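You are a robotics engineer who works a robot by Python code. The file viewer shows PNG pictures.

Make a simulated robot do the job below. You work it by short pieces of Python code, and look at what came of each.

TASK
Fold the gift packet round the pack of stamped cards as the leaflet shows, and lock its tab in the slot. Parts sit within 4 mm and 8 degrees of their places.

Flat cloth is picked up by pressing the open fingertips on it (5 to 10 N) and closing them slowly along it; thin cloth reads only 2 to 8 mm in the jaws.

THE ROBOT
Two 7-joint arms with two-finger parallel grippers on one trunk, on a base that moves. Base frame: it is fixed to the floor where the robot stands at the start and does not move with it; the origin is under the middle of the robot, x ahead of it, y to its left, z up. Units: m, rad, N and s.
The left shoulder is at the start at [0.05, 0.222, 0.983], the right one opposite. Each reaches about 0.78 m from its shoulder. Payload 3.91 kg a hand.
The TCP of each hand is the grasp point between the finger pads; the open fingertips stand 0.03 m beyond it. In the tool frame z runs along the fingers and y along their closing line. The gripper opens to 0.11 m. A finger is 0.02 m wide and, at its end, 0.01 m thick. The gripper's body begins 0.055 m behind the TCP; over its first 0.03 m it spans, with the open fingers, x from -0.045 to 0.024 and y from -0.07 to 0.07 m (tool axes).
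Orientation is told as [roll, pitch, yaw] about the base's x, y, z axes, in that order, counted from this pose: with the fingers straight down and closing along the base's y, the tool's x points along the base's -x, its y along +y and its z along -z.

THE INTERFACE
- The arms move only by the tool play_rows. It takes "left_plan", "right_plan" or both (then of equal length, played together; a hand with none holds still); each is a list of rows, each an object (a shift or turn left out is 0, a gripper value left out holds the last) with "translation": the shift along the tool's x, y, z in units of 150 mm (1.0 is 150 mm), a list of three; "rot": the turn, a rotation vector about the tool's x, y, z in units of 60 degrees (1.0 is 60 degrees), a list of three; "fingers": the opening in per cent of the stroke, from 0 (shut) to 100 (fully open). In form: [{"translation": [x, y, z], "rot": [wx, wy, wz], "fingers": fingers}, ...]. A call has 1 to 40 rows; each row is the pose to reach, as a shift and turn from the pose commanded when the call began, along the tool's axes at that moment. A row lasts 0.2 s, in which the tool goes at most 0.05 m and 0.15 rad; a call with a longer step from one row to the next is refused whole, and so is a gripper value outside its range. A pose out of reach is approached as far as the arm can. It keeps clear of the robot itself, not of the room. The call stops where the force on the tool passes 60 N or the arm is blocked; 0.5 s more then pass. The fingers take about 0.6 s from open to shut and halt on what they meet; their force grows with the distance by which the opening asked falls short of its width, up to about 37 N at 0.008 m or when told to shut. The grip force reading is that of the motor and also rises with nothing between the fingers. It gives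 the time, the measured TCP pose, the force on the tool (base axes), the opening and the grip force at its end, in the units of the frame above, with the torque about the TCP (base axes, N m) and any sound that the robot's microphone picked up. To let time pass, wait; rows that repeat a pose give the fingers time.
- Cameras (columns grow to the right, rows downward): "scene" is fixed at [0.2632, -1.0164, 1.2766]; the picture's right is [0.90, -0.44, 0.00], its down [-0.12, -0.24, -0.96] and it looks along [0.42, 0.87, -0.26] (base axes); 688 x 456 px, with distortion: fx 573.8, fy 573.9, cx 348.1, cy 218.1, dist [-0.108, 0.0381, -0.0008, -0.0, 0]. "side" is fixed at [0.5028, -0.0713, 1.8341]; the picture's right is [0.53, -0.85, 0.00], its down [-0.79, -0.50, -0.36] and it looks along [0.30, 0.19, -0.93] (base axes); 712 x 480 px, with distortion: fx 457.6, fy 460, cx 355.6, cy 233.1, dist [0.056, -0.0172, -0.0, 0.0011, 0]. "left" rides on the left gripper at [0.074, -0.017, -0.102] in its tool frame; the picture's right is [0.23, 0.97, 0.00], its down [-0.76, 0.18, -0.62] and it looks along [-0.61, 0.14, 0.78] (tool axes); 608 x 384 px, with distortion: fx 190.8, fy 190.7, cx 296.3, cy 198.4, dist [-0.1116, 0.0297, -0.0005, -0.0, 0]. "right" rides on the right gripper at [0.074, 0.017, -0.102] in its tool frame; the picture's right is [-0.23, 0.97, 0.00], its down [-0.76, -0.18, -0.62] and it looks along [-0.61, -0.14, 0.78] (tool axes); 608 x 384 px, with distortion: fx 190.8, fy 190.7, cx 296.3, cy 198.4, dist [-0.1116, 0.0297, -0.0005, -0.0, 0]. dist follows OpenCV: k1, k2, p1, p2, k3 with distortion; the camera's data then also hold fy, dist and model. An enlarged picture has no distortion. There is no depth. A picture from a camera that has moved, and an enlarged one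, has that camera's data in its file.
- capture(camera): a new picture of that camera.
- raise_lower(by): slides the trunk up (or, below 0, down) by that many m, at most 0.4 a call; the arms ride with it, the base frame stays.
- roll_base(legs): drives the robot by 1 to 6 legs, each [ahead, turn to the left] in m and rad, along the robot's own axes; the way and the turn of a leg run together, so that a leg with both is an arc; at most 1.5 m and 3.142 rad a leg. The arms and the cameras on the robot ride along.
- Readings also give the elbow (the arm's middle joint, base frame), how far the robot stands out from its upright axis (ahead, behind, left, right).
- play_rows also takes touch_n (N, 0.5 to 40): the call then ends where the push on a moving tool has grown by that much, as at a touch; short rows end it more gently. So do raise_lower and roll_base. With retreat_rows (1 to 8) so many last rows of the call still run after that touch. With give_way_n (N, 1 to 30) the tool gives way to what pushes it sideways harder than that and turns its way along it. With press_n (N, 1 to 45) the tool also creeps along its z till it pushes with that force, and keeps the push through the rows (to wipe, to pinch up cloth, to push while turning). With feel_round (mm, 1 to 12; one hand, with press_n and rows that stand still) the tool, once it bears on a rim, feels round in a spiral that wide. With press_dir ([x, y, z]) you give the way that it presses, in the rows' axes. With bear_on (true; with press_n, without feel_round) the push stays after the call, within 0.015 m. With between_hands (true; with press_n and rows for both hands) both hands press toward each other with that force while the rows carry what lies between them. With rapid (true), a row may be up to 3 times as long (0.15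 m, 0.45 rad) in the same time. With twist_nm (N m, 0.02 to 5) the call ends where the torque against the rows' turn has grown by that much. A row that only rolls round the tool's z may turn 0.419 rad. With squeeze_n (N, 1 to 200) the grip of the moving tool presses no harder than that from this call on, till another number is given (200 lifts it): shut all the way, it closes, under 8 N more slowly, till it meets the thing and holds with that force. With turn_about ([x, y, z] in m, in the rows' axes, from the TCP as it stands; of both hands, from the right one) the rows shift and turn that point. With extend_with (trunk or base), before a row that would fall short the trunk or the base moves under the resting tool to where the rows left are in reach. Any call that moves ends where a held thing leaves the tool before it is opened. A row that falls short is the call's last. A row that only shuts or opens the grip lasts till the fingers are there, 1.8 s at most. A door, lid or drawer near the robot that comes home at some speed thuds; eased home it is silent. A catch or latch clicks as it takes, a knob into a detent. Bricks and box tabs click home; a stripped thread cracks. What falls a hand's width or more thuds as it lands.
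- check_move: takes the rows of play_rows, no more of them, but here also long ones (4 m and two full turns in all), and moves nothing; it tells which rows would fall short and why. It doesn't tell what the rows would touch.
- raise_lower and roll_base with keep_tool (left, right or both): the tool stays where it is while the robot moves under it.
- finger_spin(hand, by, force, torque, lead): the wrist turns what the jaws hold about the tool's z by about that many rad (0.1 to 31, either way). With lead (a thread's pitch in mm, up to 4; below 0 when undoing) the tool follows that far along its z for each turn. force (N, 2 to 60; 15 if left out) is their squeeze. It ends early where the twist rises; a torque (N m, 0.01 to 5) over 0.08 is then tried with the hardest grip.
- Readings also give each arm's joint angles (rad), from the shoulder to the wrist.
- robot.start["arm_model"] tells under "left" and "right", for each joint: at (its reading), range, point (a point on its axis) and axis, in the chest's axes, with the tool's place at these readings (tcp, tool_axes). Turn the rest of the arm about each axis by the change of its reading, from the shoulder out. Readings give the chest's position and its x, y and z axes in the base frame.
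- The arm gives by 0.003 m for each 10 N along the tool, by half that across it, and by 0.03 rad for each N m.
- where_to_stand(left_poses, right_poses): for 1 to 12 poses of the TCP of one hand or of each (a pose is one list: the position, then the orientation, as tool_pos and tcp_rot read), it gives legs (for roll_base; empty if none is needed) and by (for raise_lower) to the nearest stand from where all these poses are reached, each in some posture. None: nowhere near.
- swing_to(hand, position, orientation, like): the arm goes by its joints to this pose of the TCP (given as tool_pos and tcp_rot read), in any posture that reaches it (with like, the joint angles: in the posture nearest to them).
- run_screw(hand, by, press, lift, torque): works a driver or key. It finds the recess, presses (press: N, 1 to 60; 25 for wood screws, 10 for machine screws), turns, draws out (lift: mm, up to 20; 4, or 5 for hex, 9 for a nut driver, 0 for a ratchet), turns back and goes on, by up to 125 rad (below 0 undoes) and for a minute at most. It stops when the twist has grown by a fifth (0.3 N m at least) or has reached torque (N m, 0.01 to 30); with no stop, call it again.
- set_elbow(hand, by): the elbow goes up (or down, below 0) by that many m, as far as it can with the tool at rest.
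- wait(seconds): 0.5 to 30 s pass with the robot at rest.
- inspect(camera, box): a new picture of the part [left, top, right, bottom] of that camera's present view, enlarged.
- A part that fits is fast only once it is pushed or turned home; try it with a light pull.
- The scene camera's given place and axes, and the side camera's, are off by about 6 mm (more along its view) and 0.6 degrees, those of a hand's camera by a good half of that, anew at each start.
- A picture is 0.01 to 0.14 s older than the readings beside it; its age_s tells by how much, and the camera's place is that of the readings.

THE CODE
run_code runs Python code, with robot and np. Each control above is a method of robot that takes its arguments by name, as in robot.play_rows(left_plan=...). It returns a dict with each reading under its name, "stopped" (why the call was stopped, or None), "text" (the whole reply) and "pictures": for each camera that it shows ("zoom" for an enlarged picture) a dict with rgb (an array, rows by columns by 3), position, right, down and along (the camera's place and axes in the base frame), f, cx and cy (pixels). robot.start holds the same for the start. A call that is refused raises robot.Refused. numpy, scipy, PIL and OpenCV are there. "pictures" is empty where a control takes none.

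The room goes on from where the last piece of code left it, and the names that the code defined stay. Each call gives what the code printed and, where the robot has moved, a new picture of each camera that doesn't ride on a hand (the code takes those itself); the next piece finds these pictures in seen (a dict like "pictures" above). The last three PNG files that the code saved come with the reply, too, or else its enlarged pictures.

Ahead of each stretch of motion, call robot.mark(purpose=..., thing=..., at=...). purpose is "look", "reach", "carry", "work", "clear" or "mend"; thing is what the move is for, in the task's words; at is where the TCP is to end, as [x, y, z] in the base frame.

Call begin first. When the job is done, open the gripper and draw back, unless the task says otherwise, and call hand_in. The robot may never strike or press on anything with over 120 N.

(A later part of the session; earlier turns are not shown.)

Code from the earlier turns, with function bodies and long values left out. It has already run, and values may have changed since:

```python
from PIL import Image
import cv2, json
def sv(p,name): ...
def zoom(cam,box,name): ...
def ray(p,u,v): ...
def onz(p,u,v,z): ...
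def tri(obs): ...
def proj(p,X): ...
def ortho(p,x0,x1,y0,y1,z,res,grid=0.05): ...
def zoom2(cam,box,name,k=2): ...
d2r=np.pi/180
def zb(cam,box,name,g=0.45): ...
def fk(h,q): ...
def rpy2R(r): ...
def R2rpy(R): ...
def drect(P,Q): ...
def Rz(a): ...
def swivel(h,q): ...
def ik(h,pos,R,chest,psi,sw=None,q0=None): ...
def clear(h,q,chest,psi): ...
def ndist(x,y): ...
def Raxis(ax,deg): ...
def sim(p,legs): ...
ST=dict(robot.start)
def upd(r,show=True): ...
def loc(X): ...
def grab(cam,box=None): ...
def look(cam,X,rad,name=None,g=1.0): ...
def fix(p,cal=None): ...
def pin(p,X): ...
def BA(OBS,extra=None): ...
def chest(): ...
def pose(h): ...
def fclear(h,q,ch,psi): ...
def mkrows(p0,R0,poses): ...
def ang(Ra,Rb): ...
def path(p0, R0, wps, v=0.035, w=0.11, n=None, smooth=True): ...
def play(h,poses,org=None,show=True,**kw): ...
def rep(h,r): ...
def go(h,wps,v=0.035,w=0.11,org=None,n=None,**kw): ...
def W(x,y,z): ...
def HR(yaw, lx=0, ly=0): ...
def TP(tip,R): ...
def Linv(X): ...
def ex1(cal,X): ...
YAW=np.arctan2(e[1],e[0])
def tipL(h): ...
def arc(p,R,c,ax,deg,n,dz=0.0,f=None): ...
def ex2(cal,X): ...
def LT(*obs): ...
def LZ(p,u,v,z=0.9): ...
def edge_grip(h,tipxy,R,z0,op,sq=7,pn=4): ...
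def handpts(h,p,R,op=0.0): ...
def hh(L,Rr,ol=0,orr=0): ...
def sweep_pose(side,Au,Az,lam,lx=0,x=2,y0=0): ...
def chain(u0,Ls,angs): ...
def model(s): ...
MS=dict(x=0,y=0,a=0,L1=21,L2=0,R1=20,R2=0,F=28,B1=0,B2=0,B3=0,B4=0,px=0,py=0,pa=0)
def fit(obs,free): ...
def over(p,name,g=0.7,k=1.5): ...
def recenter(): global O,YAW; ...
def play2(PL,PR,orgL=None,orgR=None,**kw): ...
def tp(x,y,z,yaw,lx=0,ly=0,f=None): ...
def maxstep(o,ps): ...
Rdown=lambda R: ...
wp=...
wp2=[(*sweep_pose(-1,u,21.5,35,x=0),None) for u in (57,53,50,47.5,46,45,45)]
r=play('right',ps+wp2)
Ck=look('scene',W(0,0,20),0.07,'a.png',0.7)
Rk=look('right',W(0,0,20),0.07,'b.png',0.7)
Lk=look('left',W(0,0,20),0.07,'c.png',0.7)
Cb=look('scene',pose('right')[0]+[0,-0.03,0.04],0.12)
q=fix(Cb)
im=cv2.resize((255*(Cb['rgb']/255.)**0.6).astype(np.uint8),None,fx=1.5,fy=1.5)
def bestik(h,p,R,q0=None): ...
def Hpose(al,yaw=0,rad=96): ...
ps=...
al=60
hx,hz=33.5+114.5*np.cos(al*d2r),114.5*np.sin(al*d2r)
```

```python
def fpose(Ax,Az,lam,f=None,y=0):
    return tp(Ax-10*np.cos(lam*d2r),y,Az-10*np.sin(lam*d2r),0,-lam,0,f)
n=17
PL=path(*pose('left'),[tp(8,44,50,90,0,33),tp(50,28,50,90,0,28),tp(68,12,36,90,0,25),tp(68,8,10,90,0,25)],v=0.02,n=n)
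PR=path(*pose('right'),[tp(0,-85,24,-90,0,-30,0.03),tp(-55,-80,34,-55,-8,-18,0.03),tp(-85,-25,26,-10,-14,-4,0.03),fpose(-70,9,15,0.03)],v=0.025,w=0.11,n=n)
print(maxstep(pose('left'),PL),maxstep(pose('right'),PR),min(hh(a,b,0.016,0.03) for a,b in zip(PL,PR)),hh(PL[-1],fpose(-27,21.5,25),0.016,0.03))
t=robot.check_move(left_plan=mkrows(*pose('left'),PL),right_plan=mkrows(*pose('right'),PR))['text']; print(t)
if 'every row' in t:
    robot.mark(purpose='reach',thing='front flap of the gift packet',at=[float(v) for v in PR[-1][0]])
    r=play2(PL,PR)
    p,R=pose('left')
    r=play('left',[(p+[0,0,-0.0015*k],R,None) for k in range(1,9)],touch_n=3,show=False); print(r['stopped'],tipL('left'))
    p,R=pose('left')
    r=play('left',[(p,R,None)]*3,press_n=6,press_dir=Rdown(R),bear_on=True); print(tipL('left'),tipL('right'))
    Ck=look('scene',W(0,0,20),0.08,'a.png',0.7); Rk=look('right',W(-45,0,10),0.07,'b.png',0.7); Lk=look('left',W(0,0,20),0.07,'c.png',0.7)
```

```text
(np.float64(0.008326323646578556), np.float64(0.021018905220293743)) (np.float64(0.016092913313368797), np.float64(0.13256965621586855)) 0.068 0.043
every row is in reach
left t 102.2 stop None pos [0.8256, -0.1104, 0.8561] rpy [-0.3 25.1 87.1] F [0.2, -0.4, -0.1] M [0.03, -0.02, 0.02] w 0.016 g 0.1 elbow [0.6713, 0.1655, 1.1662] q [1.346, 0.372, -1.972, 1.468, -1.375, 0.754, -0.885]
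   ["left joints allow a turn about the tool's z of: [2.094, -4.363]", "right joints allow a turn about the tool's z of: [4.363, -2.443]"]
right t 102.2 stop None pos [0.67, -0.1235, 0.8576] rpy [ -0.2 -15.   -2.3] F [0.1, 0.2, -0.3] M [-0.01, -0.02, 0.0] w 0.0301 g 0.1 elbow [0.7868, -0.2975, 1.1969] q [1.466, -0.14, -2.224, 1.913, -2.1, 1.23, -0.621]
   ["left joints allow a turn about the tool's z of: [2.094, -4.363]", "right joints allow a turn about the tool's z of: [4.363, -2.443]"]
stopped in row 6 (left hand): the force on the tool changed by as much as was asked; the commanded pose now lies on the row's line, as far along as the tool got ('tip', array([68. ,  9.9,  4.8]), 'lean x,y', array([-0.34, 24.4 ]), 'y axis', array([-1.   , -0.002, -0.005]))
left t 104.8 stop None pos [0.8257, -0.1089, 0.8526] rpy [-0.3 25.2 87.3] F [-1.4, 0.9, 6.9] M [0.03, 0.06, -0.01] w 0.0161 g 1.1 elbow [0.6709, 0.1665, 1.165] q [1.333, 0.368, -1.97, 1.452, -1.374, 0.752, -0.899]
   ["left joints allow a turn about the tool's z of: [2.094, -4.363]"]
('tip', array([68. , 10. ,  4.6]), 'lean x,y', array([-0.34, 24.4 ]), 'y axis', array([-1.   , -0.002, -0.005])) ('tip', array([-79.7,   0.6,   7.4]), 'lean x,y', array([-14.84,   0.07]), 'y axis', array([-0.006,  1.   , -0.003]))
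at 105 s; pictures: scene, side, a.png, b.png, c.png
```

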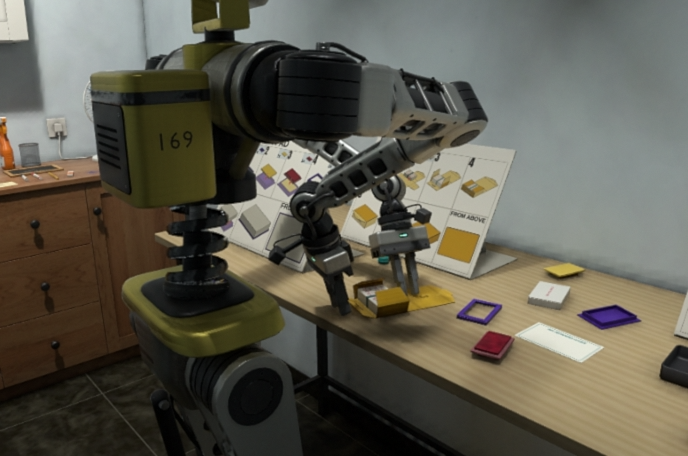

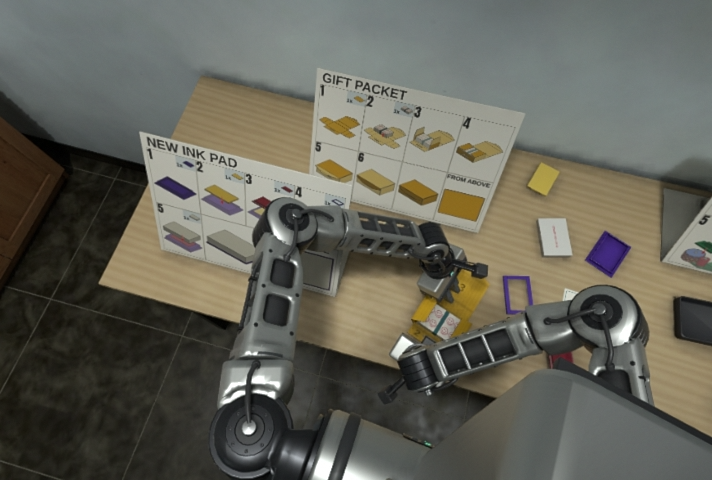

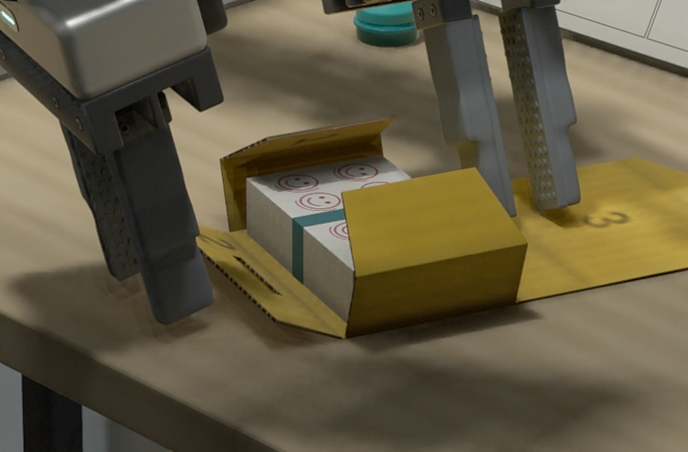

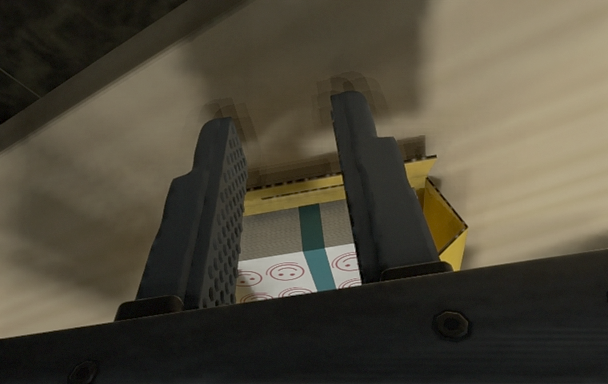

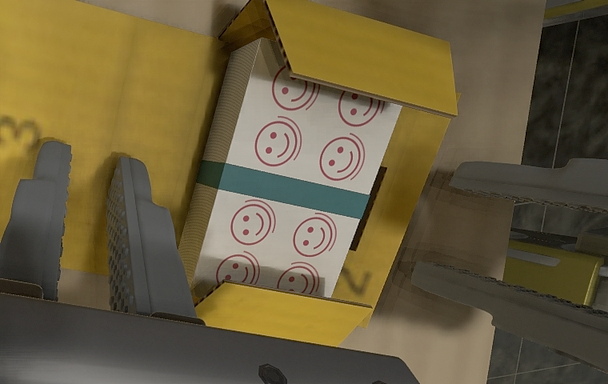

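```python
MS.update(R1=71,R2=72,L1=82,L2=76)
fit([('RhF',Ck,344,337),('RhB',Ck,517,302),('RkF',Ck,355,277),('RkB',Ck,528,244),('RtF',Ck,342,192),('RtB',Ck,476,167),('LkF',Ck,221,160),('LhF',Ck,229,230),('LtF',Ck,267,138),('LtB',Ck,394,118),('FtR',Ck,275,319),('PFL',Ck,247,179),('PBL',Ck,383,155),('RtB',Lk,291,73),('RtF',Lk,457,114),('RkF',Lk,450,42),('LtB',Lk,223,283),('LtF',Lk,375,309),('PBR',Lk,261,39)],['x','y','a','R1','R2','L1','L2','F','px','py'])
recenter()
wp=[fpose(-66,8,15),fpose(-57,8.5,15),fpose(-50,16,18),fpose(-42,21,22),fpose(-35,22,25),fpose(-29.5,21.5,25)]
robot.mark(purpose='work',thing='front flap of the gift packet',at=[float(v) for v in wp[-1][0]])
r=go('right',wp,v=0.006,w=0.05); print(tipL('right'))
Ck=look('scene',W(0,0,20),0.07,'a.png',0.7); Rk=look('right',W(-35,0,15),0.07,'b.png',0.7); Lk=look('left',W(0,0,20),0.07,'c.png',0.7)
```

```text
{'x': -0.5, 'y': 0.7, 'a': 0.4, 'R1': 72.0, 'R2': 70.7, 'L1': 74.0, 'L2': 73.8, 'F': 24.4, 'px': -0.4, 'py': -1.0} res mm [0.3 0.8 0.5 0.3 0.4 0.7 0.7 0.7 0.4 1.1 0.4 0.3 0.5 0.6 0.4 0.2 0.7 1.  0.6]
O [ 0.7564 -0.1277] yaw -2.321759094599866
right t 106.9 stop None pos [0.7023, -0.1262, 0.8641] rpy [  0.  -24.6  -2.3] F [-4.6, 0.9, 0.2] M [0.02, 0.09, -0.01] w 0.0301 g 0.1 elbow [0.789, -0.299, 1.1954] q [1.468, -0.131, -2.231, 1.909, -2.204, 1.354, -0.599]
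   ["right joints allow a turn about the tool's z of: [4.189, -2.618]"]
('tip', array([-41.6,  -0.7,  15.9]), 'lean x,y', array([-23.88,  -0.01]), 'y axis', array([-0.001,  1.   ,  0.   ]))
at 107 s; pictures: scene, side, a.png, b.png, c.png
```

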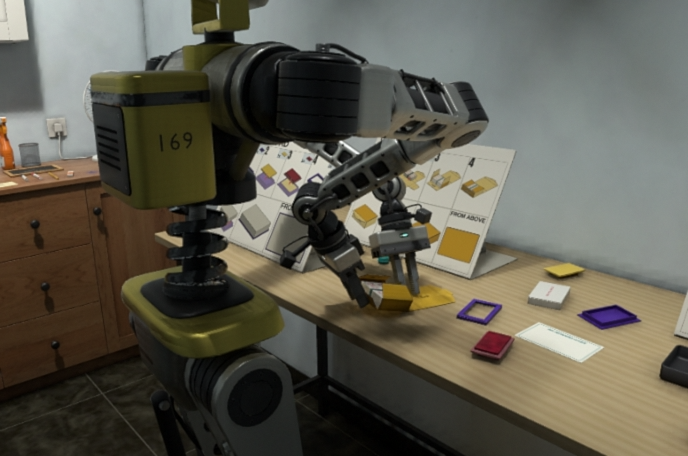

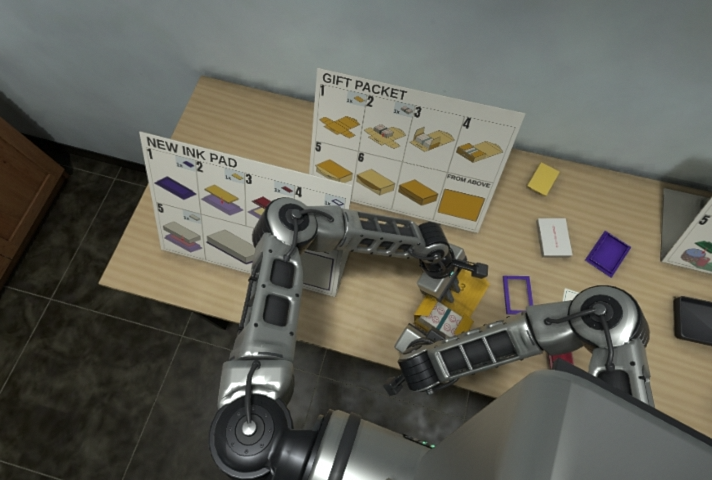

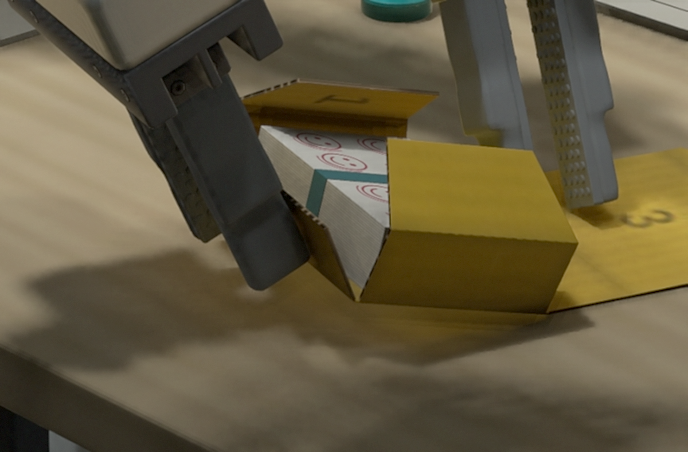

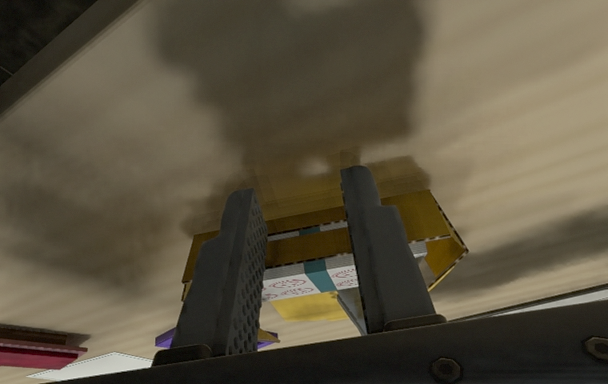

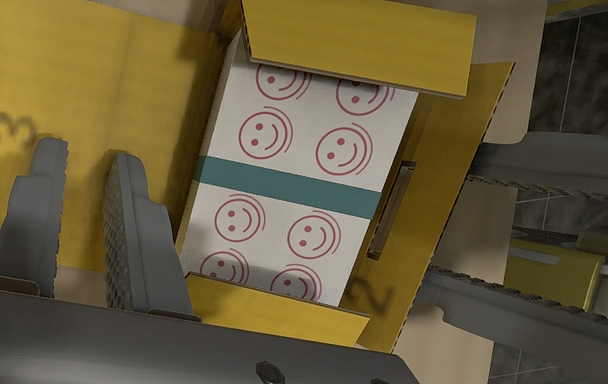

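```python
for lx,ly,x0 in((20,12,2),(25,12,2),(25,12,6),(30,12,2)): print(lx,ly,x0,hh(tp(x0,-2,28,90,lx,ly),fpose(-27,21.5,25),0,0.03),hh(tp(x0,-2,28,90,lx,ly),fpose(-27,21.5,30),0,0.03))
robot.mark(purpose='mend',thing='front flap of the gift packet',at=[float(v) for v in fpose(-56,13,20)[0]])
r=go('right',[fpose(-44,16,24),fpose(-56,12,20)],v=0.007,w=0.05); print(tipL('right'))
Ck=look('scene',W(0,0,20),0.07,'a.png',0.7); Lk=look('left',W(0,0,20),0.07,'c.png',0.7)
```

```text
20 12 2 0.011 0.018
25 12 2 0.019 0.022
25 12 6 0.023 0.026
30 12 2 0.023 0.023
right t 107.9 stop None pos [0.6841, -0.1235, 0.8589] rpy [ -0.2 -20.6  -2.5] F [0.1, -0.2, -0.1] M [-0.02, -0.05, 0.01] w 0.0301 g 0.2 elbow [0.7879, -0.2987, 1.1893] q [1.438, -0.133, -2.217, 1.911, -2.18, 1.332, -0.604]
   ["right joints allow a turn about the tool's z of: [4.189, -2.618]"]
('tip', array([-61.8,   1.2,   9.9]), 'lean x,y', array([-20.18,   0.22]), 'y axis', array([ 0.004,  1.   , -0.003]))
at 108 s; pictures: scene, side, a.png, c.png
```

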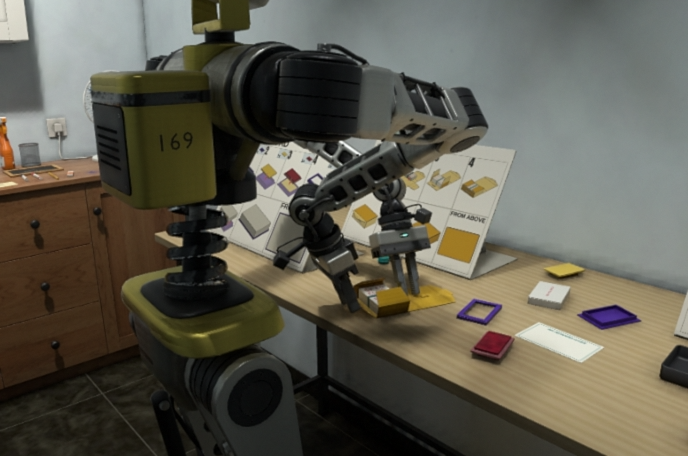

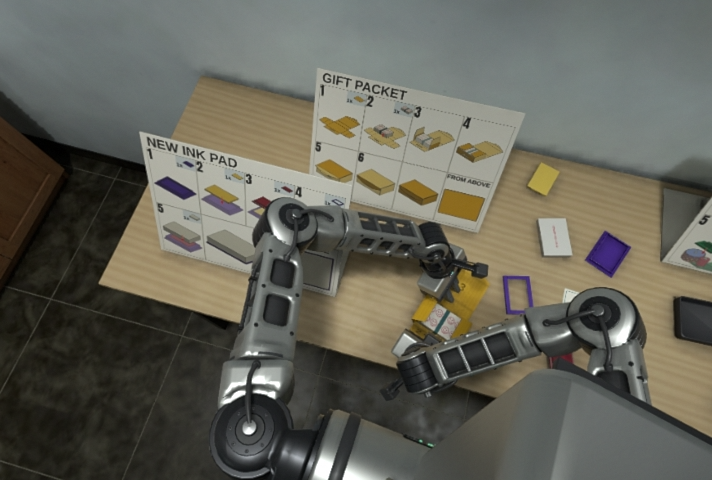

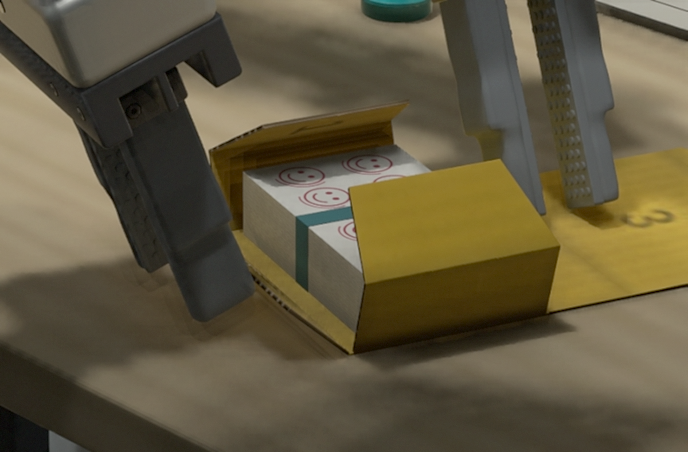

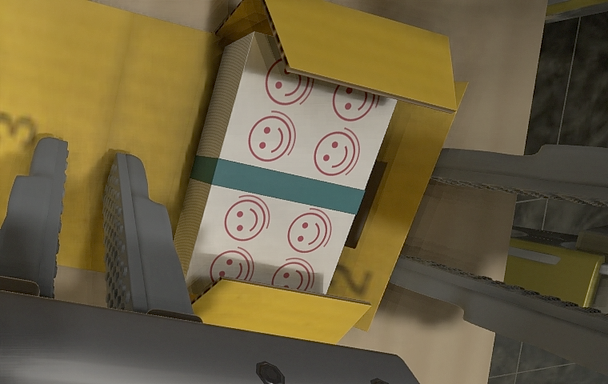

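```python
for lx,x0 in((15,4),(20,2),(25,2)): print(lx,x0,hh(tp(x0,0,26,180,lx,0),fpose(-27,21.5,25),0,0.03),hh(tp(x0,0,26,180,lx,0),fpose(-27,21.5,30),0,0.03))
wp=[tp(66,8,30,105,3,20,0.0),tp(50,2,52,150,14,6,0.0),tp(14,0,48,180,22,0,0.0),tp(2,0,32,180,22,0,0.0)]
ps=path(*pose('left'),wp,v=0.02,w=0.12)
print(len(ps),min(hh(a,pose('right'),0,0.03) for a in ps)); t=robot.check_move(left_plan=mkrows(*pose('left'),ps))['text']; print(t); print(*bestik('left',*wp[-1][:2]),sep='\n')
if 'every row' in t:
    robot.mark(purpose='mend',thing='pack of stamped cards',at=[float(v) for v in wp[-1][0]])
    r=play('left',ps)
    p,R=pose('left')
    r=play('left',[(p+[0,0,-0.0015*k],R,None) for k in range(1,9)],touch_n=3,show=False); print(r['stopped'],tipL('left'))
    p,R=pose('left')
    r=play('left',[(p,R,None)]*4,press_n=8,press_dir=Rdown(R),bear_on=True); print(tipL('left'),tipL('right'))
    Ck=look('scene',W(0,0,20),0.07,'a.png',0.7); Rk=look('right',W(-45,0,10),0.07,'b.png',0.7); Lk=look('left',W(0,0,20),0.07,'c.png',0.7)
```

```text
15 4 0.015 0.023
20 2 0.022 0.022
25 2 0.022 0.022
19 0.047
every row is in reach
(55, [1.6, -0.03, -2.28, 1.35, -0.98, 1.12, 0.84], 0.135)
(70, [1.47, 0.06, -2.07, 1.35, -1.21, 1.27, 0.92], 0.112)
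(85, [1.32, 0.12, -1.85, 1.35, -1.43, 1.43, 0.96], 0.096)
(100, [1.16, 0.15, -1.62, 1.35, -1.63, 1.6, 0.97], 0.088)
left t 112.1 stop None pos [0.7686, -0.1301, 0.8782] rpy [ -0.1 -22.2 177.4] F [-0.3, 0.1, 0.3] M [-0.02, -0.01, -0.02] w 0.0008 g 0.1 elbow [0.7148, 0.0706, 1.2194] q [1.576, 0.01, -2.206, 1.372, -1.058, 1.176, 0.871]
   ["left joints allow a turn about the tool's z of: [3.84, -2.269]"]
stopped in row 4 (left hand): the force on the tool changed by as much as was asked; the commanded pose now lies on the row's line, as far along as the tool got ('tip', array([ 1.8,  0.6, 25.9]), 'lean x,y', array([21.62, -0.17]), 'y axis', array([-0.005, -1.   , -0.001]))
left t 114.4 stop None pos [0.7696, -0.1277, 0.8744] rpy [  0.  -22.3 177.6] F [-2.1, 1.5, 7.5] M [0.07, 0.06, -0.01] w 0.0008 g 0.0 elbow [0.7138, 0.0672, 1.216] q [1.564, 0.005, -2.208, 1.354, -1.058, 1.178, 0.864]
   ["left joints allow a turn about the tool's z of: [3.84, -2.269]"]
('tip', array([ 1.8,  0.6, 25.8]), 'lean x,y', array([21.78, -0.05]), 'y axis', array([-0.002, -1.   ,  0.   ])) ('tip', array([-62.1,   1.5,   9.8]), 'lean x,y', array([-20.18,   0.09]), 'y axis', array([ 0.002,  1.   , -0.001]))
at 114 s; pictures: scene, side, a.png, b.png, c.png
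```

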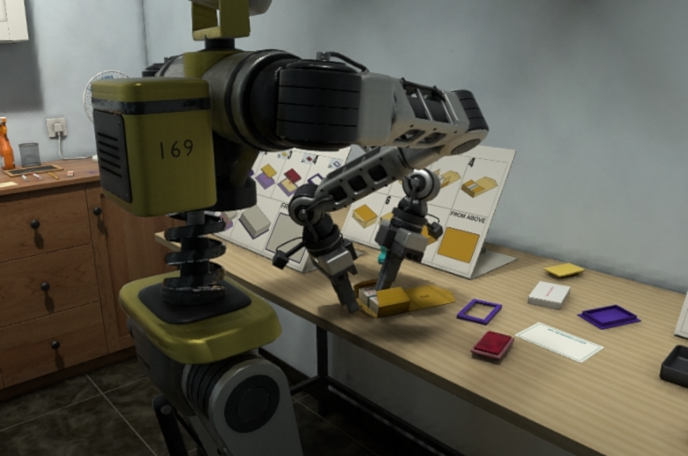

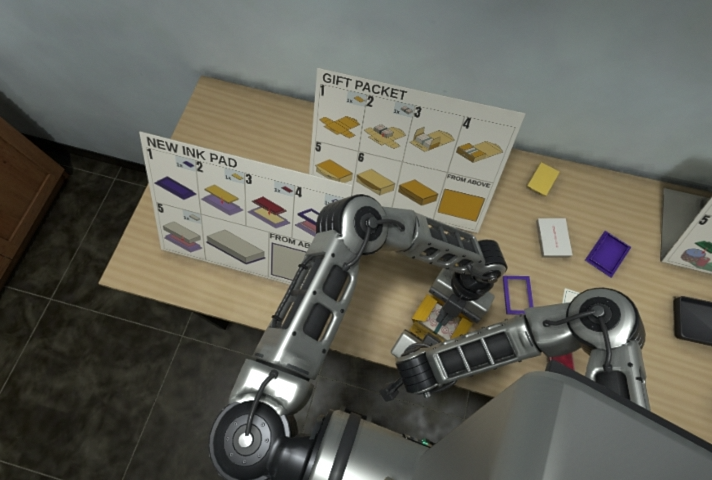

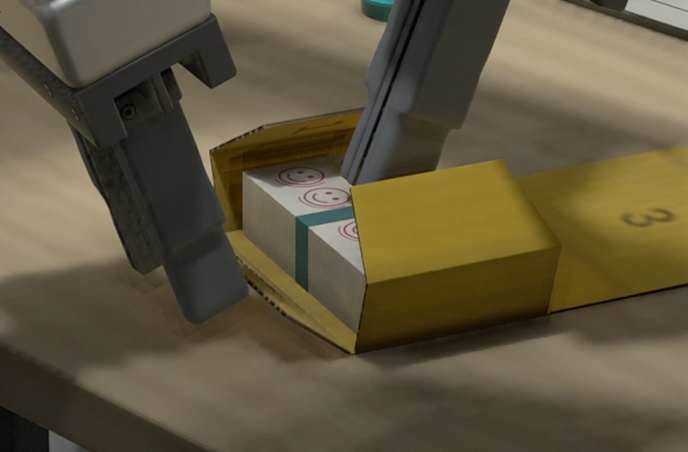

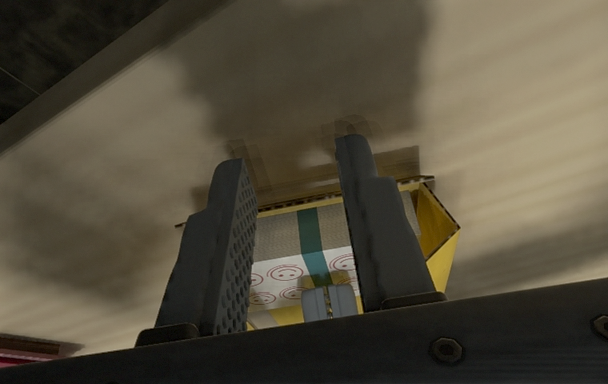

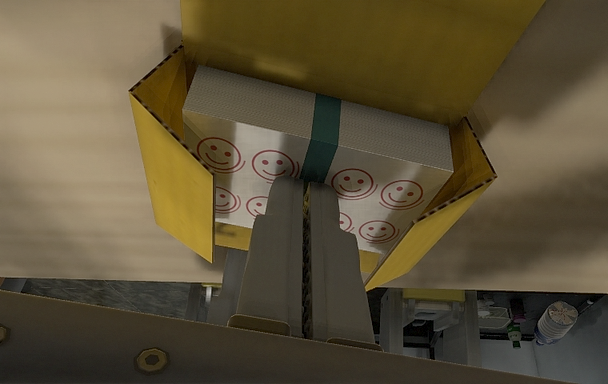

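```python
fit([('RhF',Ck,353,353),('RhB',Ck,550,314),('RkF',Ck,367,284),('RkB',Ck,561,247),('RtF',Ck,352,186),('RtB',Ck,501,160),('LkF',Ck,210,150),('FtR',Ck,283,312),('PFL',Ck,242,170),('PBL',Lk,184,109),('PBR',Lk,452,171),('pBL',Lk,198,65),('LkB',Lk,129,91),('RkB',Lk,497,177),('LtB',Lk,213,174),('RtB',Lk,411,224)],['x','y','a','R1','R2','L1','L2','F','px','py'])
print(model(MS)['FtR'])
def fingers(h,p,im,k=1.5,op=None):
    q=fix(p); P,R=pose(h); op=ST[h+'_gripper_width'] if op is None else op
    for s in(-1,1):
        c=[[x,s*(op/2+y),z] for x,y,z in[(-.01,0,0),(-.01,0,.03),(.01,0,.03),(.01,0,0),(.01,.01,0),(.01,.01,.03),(-.01,.01,.03),(-.01,.01,0),(-.01,.01,.03),(-.01,0,.03),(.01,0,.03),(.01,.01,.03)]]
        uv=np.array([(pin(q,P+R@np.array(v))+0.5)*k-0.5 for v in c]); cv2.polylines(im,[np.round(uv*16).astype(np.int32)],False,(255,0,0),1,cv2.LINE_AA,4)
def over2(p,name,hs=('left','right')):
    over(p,name); im=np.array(Image.open(name))
    for h in hs: fingers(h,p,im)
    Image.fromarray(im).save(name)
over2(Ck,'a.png'); over2(Rk,'b.png',('right',))
```

```text
{'x': 1.8, 'y': -0.4, 'a': -0.0, 'R1': 73.0, 'R2': 70.6, 'L1': 71.4, 'L2': 76.8, 'F': 37.1, 'px': 0.2, 'py': -0.5} res mm [0.6 1.  0.7 1.  0.7 0.1 0.5 0.8 0.3 0.7 0.8 0.2 0.1 0.6 0.  1.1]
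[-53.3639 -48.2692  16.9231]
at 114 s; pictures: a.png, b.png
```

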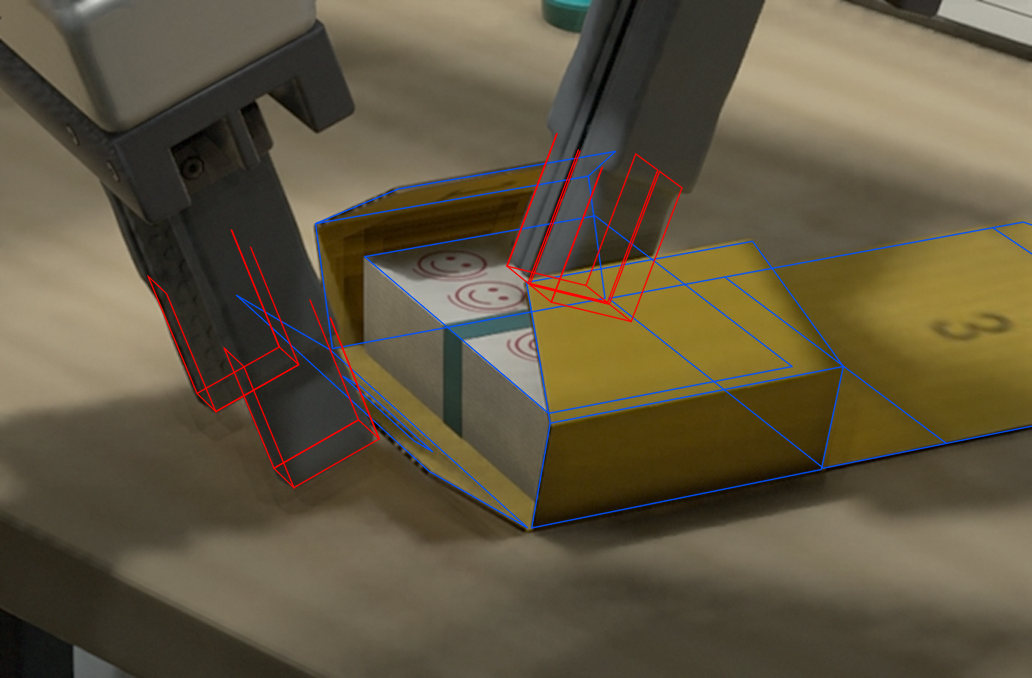

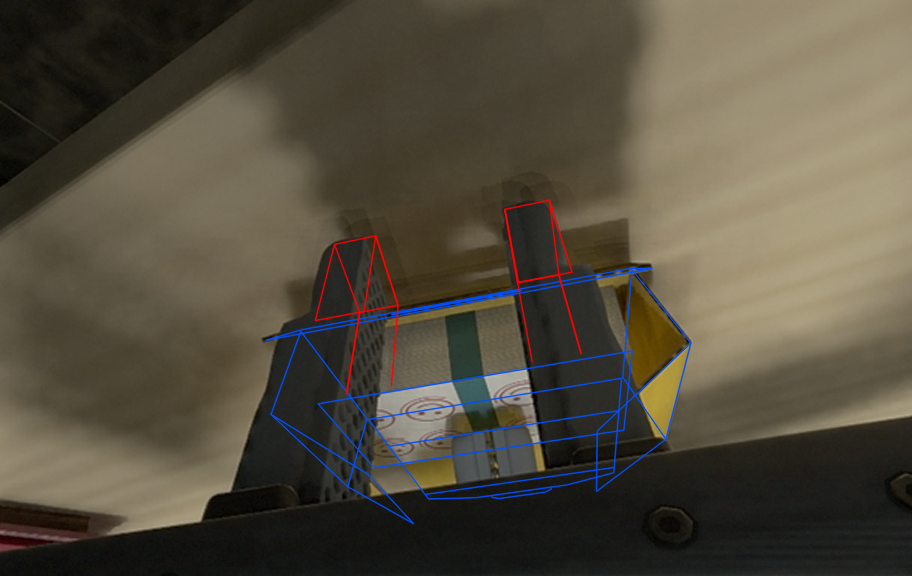

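```python
recenter()
wp=[fpose(-47,18,22),fpose(-41,20.5,25),fpose(-35,21,27),fpose(-30,21,28)]
ps=path(*pose('right'),wp,v=0.005,w=0.05)+[fpose(x,21,28) for x in(-29,-28,-27,-26)]
robot.mark(purpose='work',thing='front flap of the gift packet',at=[float(v) for v in wp[-1][0]])
r=play('right',ps,touch_n=4.5); print(tipL('right'))
Ck=look('scene',W(0,0,20),0.07,'a.png',0.7); Rk=look('right',W(-35,0,15),0.07,'b.png',0.7); Lk=look('left',W(0,0,20),0.07,'c.png',0.7)
```

```text
O [ 0.7582 -0.1282] yaw -2.3454884053231955
right t 117.3 stop stopped in row 10 (right hand): the force on the tool changed by as much as was asked; the commanded pose now lies on the row's line, as far along as the tool got pos [0.7066, -0.1273, 0.8647] rpy [ -0.1 -27.5  -2. ] F [-1.7, -0.3, 0.3] M [0.03, -0.01, 0.02] w 0.0301 g 0.0 elbow [0.788, -0.2941, 1.1924] q [1.487, -0.147, -2.236, 1.932, -2.22, 1.396, -0.571]
   ["right joints allow a turn about the tool's z of: [4.189, -2.618]", "stopped in row 10 (right hand): the force on the tool changed by as much as was asked; the commanded pose now lies on the row's line, as far along as the tool got"]
('tip', array([-37.8,  -1.2,  17.2]), 'lean x,y', array([-26.46,  -0.1 ]), 'y axis', array([-0.005,  1.   , -0.001]))
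at 117 s; pictures: scene, side, a.png, b.png, c.png
```

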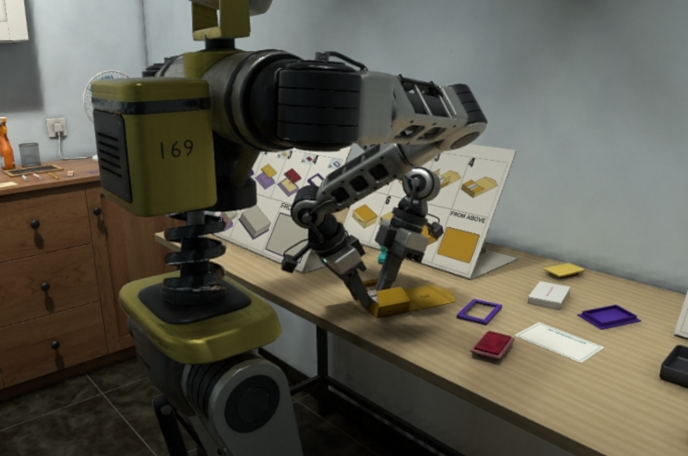

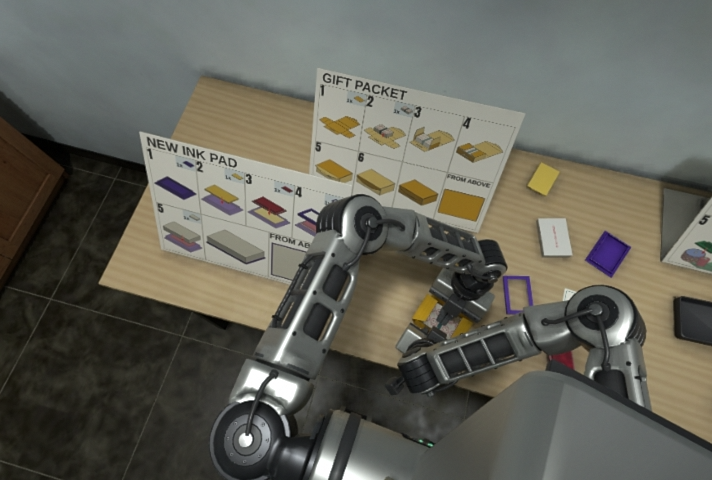

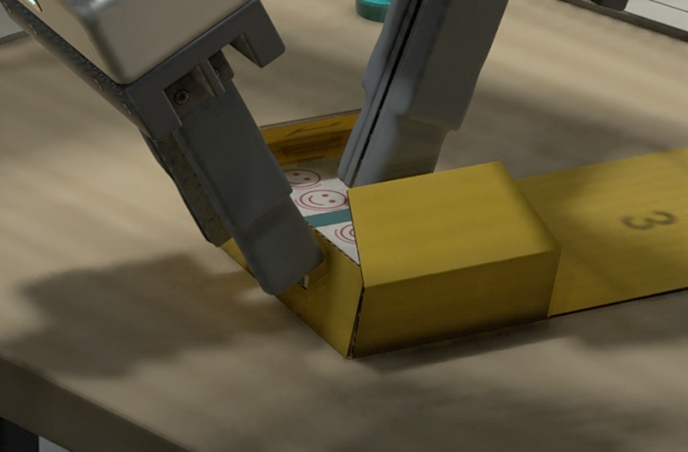

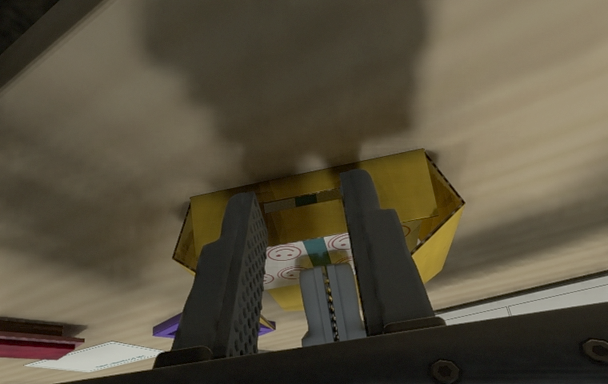

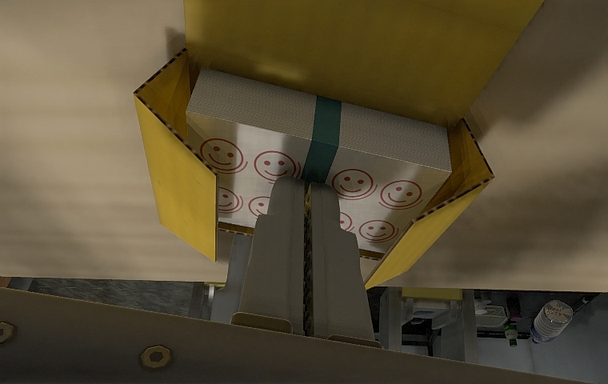

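```python
n=19
PL=path(*pose('left'),[tp(3,0,27,180,22),tp(30,8,85,180,16),tp(110,105,190,180,3),tp(120,120,205,180,0)],v=0.03,n=12); PL=[(*pose('left'),None)]+PL; PL+=[PL[-1]]*(n-len(PL))
PR=path(*pose('right'),[tp(-54,0,22,0,-28,0,0.03),tp(-62,0,62,0,-26,0,0.108),tp(-20,0,72,0,-18,0,0.108),tp(95,0,55,0,-3,0,0.108),tp(129.5,0,28,0,0,0,0.108),tp(129.5,0,7,0,0,0,0.108)],v=0.03,w=0.06,n=n)
print(maxstep(pose('left'),PL),maxstep(pose('right'),PR),[hh(a,b,0.0,0.108) for a,b in zip(PL,PR)])
def lidpose(p,R,b1,b2,z0=0.5):
    Yw=Rz(YAW)@np.array([0,1.,0]); c1=W(33.5,0,z0); c2=W(62.3,0,z0)
    Q2=Raxis(Yw,-b2); Q1=Raxis(Yw,-b1); p=c2+Q2@(p-c2); p=c1+Q1@(p-c1); return (p,Q1@Q2@R,None)
print([hh(PL[-1],lidpose(*PR[-1][:2],45*u,15*u),0,0.1) for u in np.linspace(0,1,5)]); print(*bestik('left',*PL[-1][:2]),sep='\n')
t=robot.check_move(left_plan=mkrows(*pose('left'),PL),right_plan=mkrows(*pose('right'),PR))['text']; print(t)
```

```text
(np.float64(0.024936665955145754), np.float64(0.0350596622188249)) (np.float64(0.019386394350870504), np.float64(0.04103454707578489)) [0.04, 0.049, 0.058, 0.063, 0.064, 0.065, 0.061, 0.058, 0.061, 0.064, 0.055, 0.046, 0.038, 0.027, 0.02, 0.024, 0.02, 0.025, 0.032]
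[0.032, 0.032, 0.071, 0.095, 0.118]
(55, [2.01, 0.32, -2.18, 1.46, -1.07, 1.2, 0.66], 0.088)
(70, [1.85, 0.4, -1.92, 1.46, -1.29, 1.36, 0.73], 0.088)
(85, [1.66, 0.43, -1.65, 1.46, -1.48, 1.54, 0.77], 0.088)
(100, [1.48, 0.42, -1.38, 1.46, -1.67, 1.71, 0.76], 0.088)
every row is in reach
at 117 s; pictures: scene, side
```

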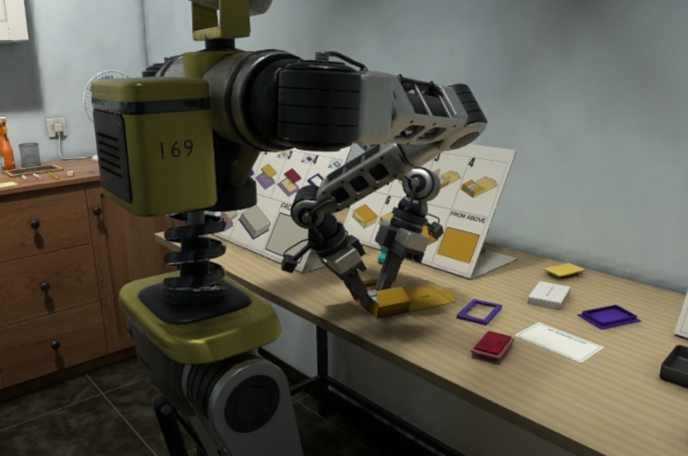

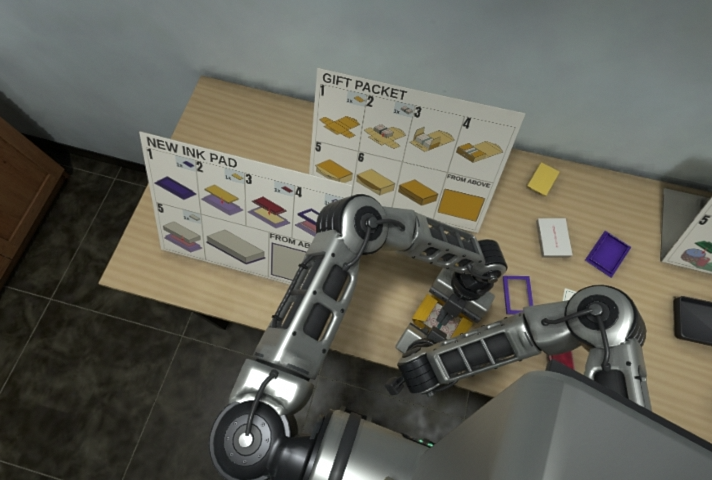

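```python
n=17
PL=path(*pose('left'),[tp(3,0,27,180,22),tp(30,10,85,180,16),tp(105,130,200,180,3),tp(115,145,215,180,0)],v=0.03,n=12); PL=[(*pose('left'),None)]+PL; PL+=[PL[-1]]*(n-len(PL))
PR=path(*pose('right'),[tp(-54,0,22,0,-28,0,0.03),tp(-62,0,62,0,-26,0,0.108),tp(-20,0,72,0,-18,0,0.108),tp(95,0,55,0,-3,0,0.108),tp(129,0,28,0,0,0,0.108),tp(129.5,0,18,0,0,0,0.108)],v=0.03,w=0.06,n=n)
print(min(hh(a,b,0.0,0.108) for a,b in zip(PL,PR)),bestik('left',*PL[-1][:2])[2])
robot.mark(purpose='reach',thing='lid of the gift packet',at=[float(v) for v in TP(W(129.5,0,0),HR(0))])
r=play2(PL,PR); print(tipL('right'))
Ck=look('scene',W(60,0,20),0.10,'a.png',0.7); Rk=look('right',W(120,0,0),0.10,'b.png',0.7); Sk=look('side',W(50,0,10),0.13,'c.png',0.7)
```

```text
0.04 (85, [1.69, 0.5, -1.65, 1.48, -1.47, 1.55, 0.72], 0.069)
left t 121.0 stop None pos [0.8771, 0.0125, 1.064] rpy [ -0.3   0.2 177.7] F [0.2, 0.8, -0.3] M [0.0, 0.02, 0.03] w 0.0008 g 0.0 elbow [0.6545, 0.1767, 1.3352] q [1.991, 0.408, -2.122, 1.499, -1.143, 1.253, 0.656]
   ["left joints allow a turn about the tool's z of: [3.665, -2.443]", "right joints allow a turn about the tool's z of: [4.712, -1.222]"]
right t 121.0 stop None pos [0.888, -0.1344, 0.8687] rpy [-0.1 -0.4 -2.6] F [0.0, -0.9, 0.0] M [0.03, 0.04, -0.03] w 0.1078 g 0.0 elbow [0.8094, -0.3869, 1.1788] q [1.424, 0.173, -1.953, 1.271, -1.6, 1.141, -1.747]
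   ["left joints allow a turn about the tool's z of: [3.665, -2.443]", "right joints allow a turn about the tool's z of: [4.712, -1.222]"]
('tip', array([130.1,  -1. ,  17.8]), 'lean x,y', array([-0.4 ,  0.12]), 'y axis', array([ 0.004,  1.   , -0.002]))
at 121 s; pictures: scene, side, a.png, b.png, c.png
```

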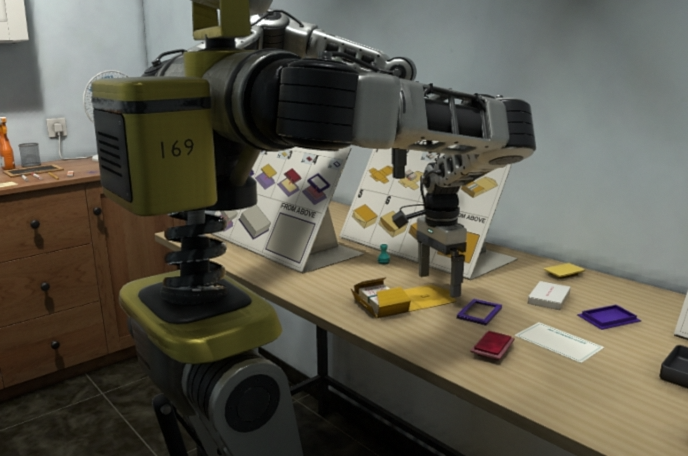

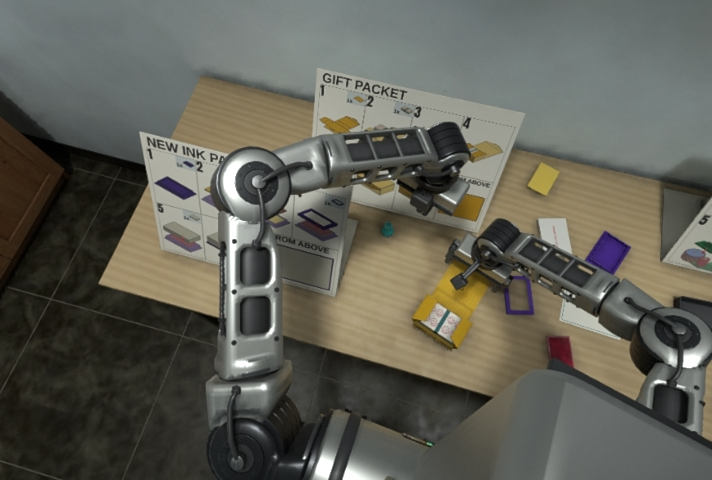

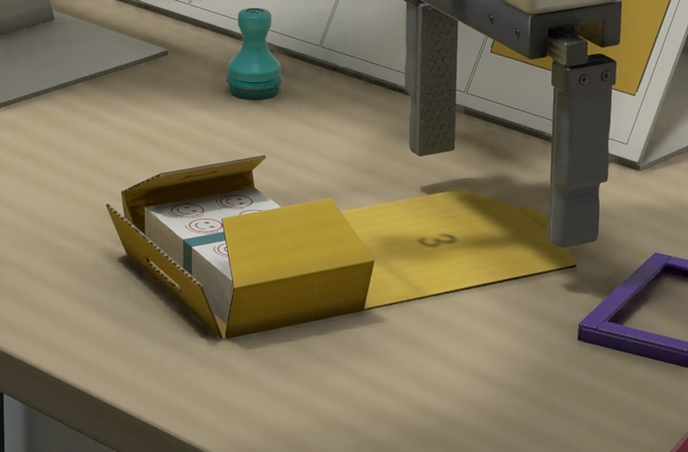

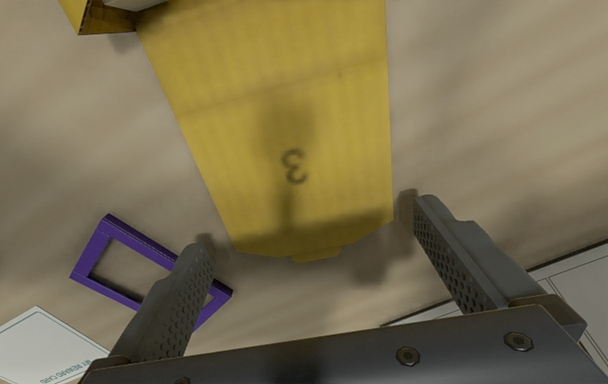

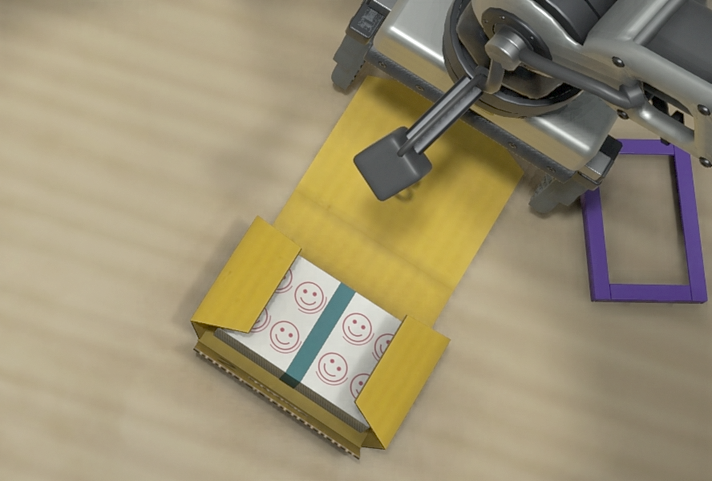

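```python
MS.update(F=75)
fit([('RhF',Ck,224,337),('RhB',Ck,365,308),('RkF',Ck,233,289),('RkB',Ck,374,262),('RtF',Ck,222,218),('RtB',Ck,331,198),('LkF',Ck,121,192),('LtB',Ck,266,156),('FtL',Ck,107,205),('FtR',Ck,201,288),('BcR',Ck,576,265),('PFL',Ck,145,207),
('LkF',Sk,192,320),('LkB',Sk,258,216),('LtF',Sk,250,332),('LtB',Sk,301,251),('RtB',Sk,406,316),('RtF',Sk,355,403),('RkB',Sk,450,339),('RkF',Sk,385,449),('FtL',Sk,195,349),('FtR',Sk,359,458)],['x','y','a','R1','R2','L1','L2','F','px','py'])
print('lid corners by hand cam',LZ(Rk,236,251),LZ(Rk,393,219),'edges',LZ(Rk,178,118),LZ(Rk,388,80),'frame',LZ(Rk,233,291,7),LZ(Rk,108,213,7))
over2(Rk,'a.png',('right',)); over2(Ck,'b.png',('right',))
```

```text
{'x': 0.2, 'y': -0.8, 'a': 0.1, 'R1': 73.7, 'R2': 69.4, 'L1': 72.9, 'L2': 75.2, 'F': 67.8, 'px': 0.8, 'py': -0.1} res mm [0.5 0.9 0.8 1.  0.4 0.6 0.1 0.5 0.8 0.9 0.8 0.  0.6 0.4 0.7 1.2 0.9 0.6 0.2 0.2 0.5 0.6]
lid corners by hand cam [140.9 -49.    0.9] [140.6  47.3   0.9] edges [ 65.3 -47.7   0.9] [72.7 47.4  0.9] frame [167.3 -60.4   7. ] [  98.  -105.2    7. ]
at 121 s; pictures: a.png, b.png
```

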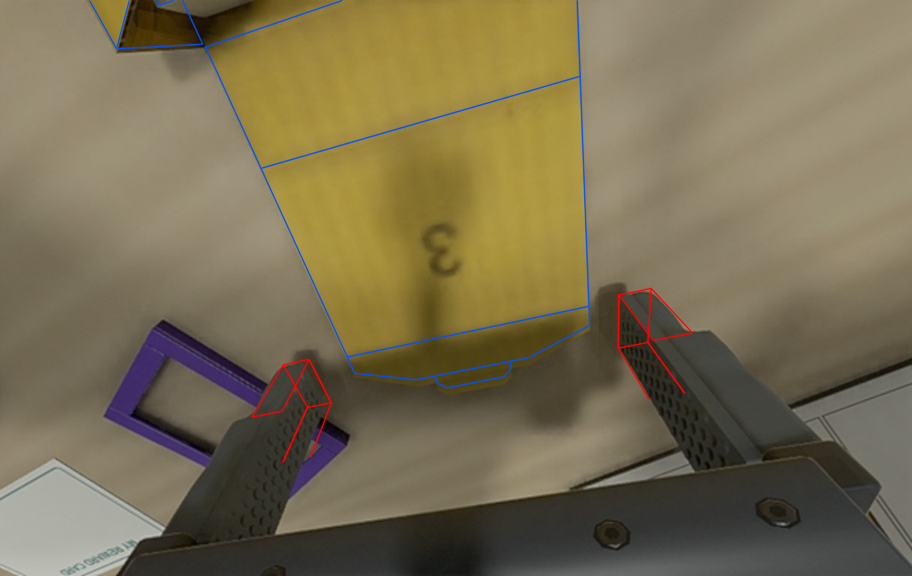

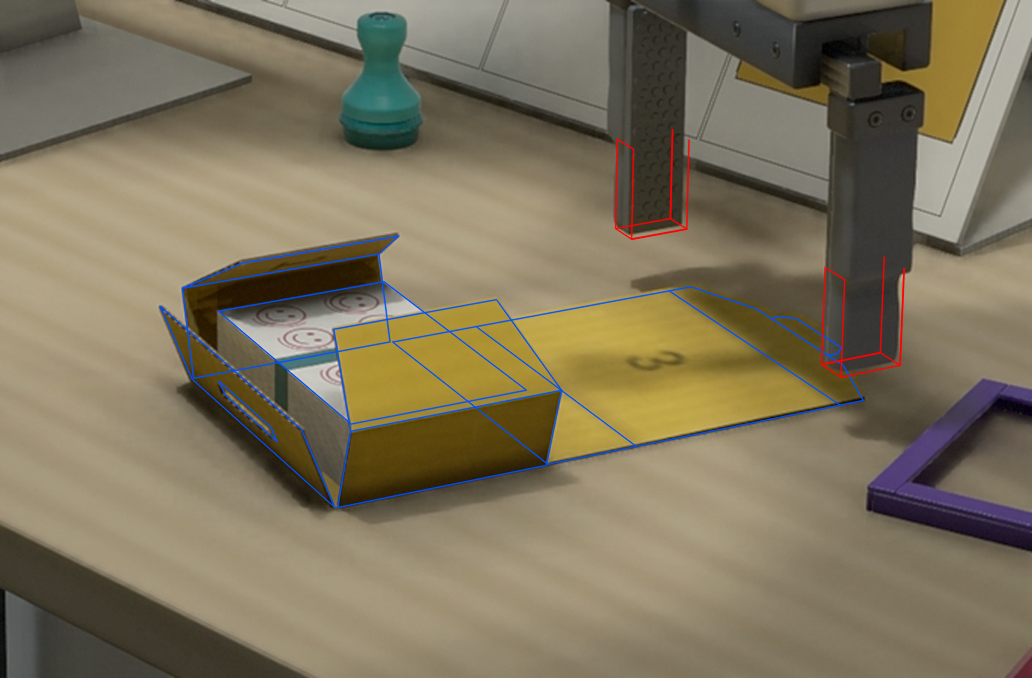

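```python
recenter(); Rv0=HR(0)
r=go('right',[tp(130,0,6,0,0,0,0.108)],n=2,show=False)
r=edge_grip('right',(130,0),Rv0,6,0.108,sq=13)
Rk=look('right',W(130,0,0),0.07,'b.png',0.7)
```

```text
O [ 0.7584 -0.1289] yaw -2.281706355382357
stopped in row 7 (right hand): the force on the tool changed by as much as was asked; the commanded pose now lies on the row's line, as far along as the tool got ('tip', array([129.6,  -0.5,  -0.9]), 'lean x,y', array([-0.  , -0.17]), 'y axis', array([0.004, 1.   , 0.003]))
right t 125.5 stop None pos [0.8878, -0.1344, 0.8499] rpy [ 0.  -0.1 -2.2] F [-0.1, -0.5, 2.7] M [0.02, -0.04, -0.02] w 0.0953 g 10.3 elbow [0.8047, -0.3788, 1.1642] q [1.382, 0.155, -1.96, 1.216, -1.609, 1.115, -1.778]
   ["right joints allow a turn about the tool's z of: [4.712, -1.222]"]
('tip', array([129.6,  -0.3,  -1. ]), 'lean x,y', array([-0.11, -0.  ]), 'y axis', array([-0.001,  1.   , -0.   ]))
at 126 s; pictures: scene, side, b.png
```

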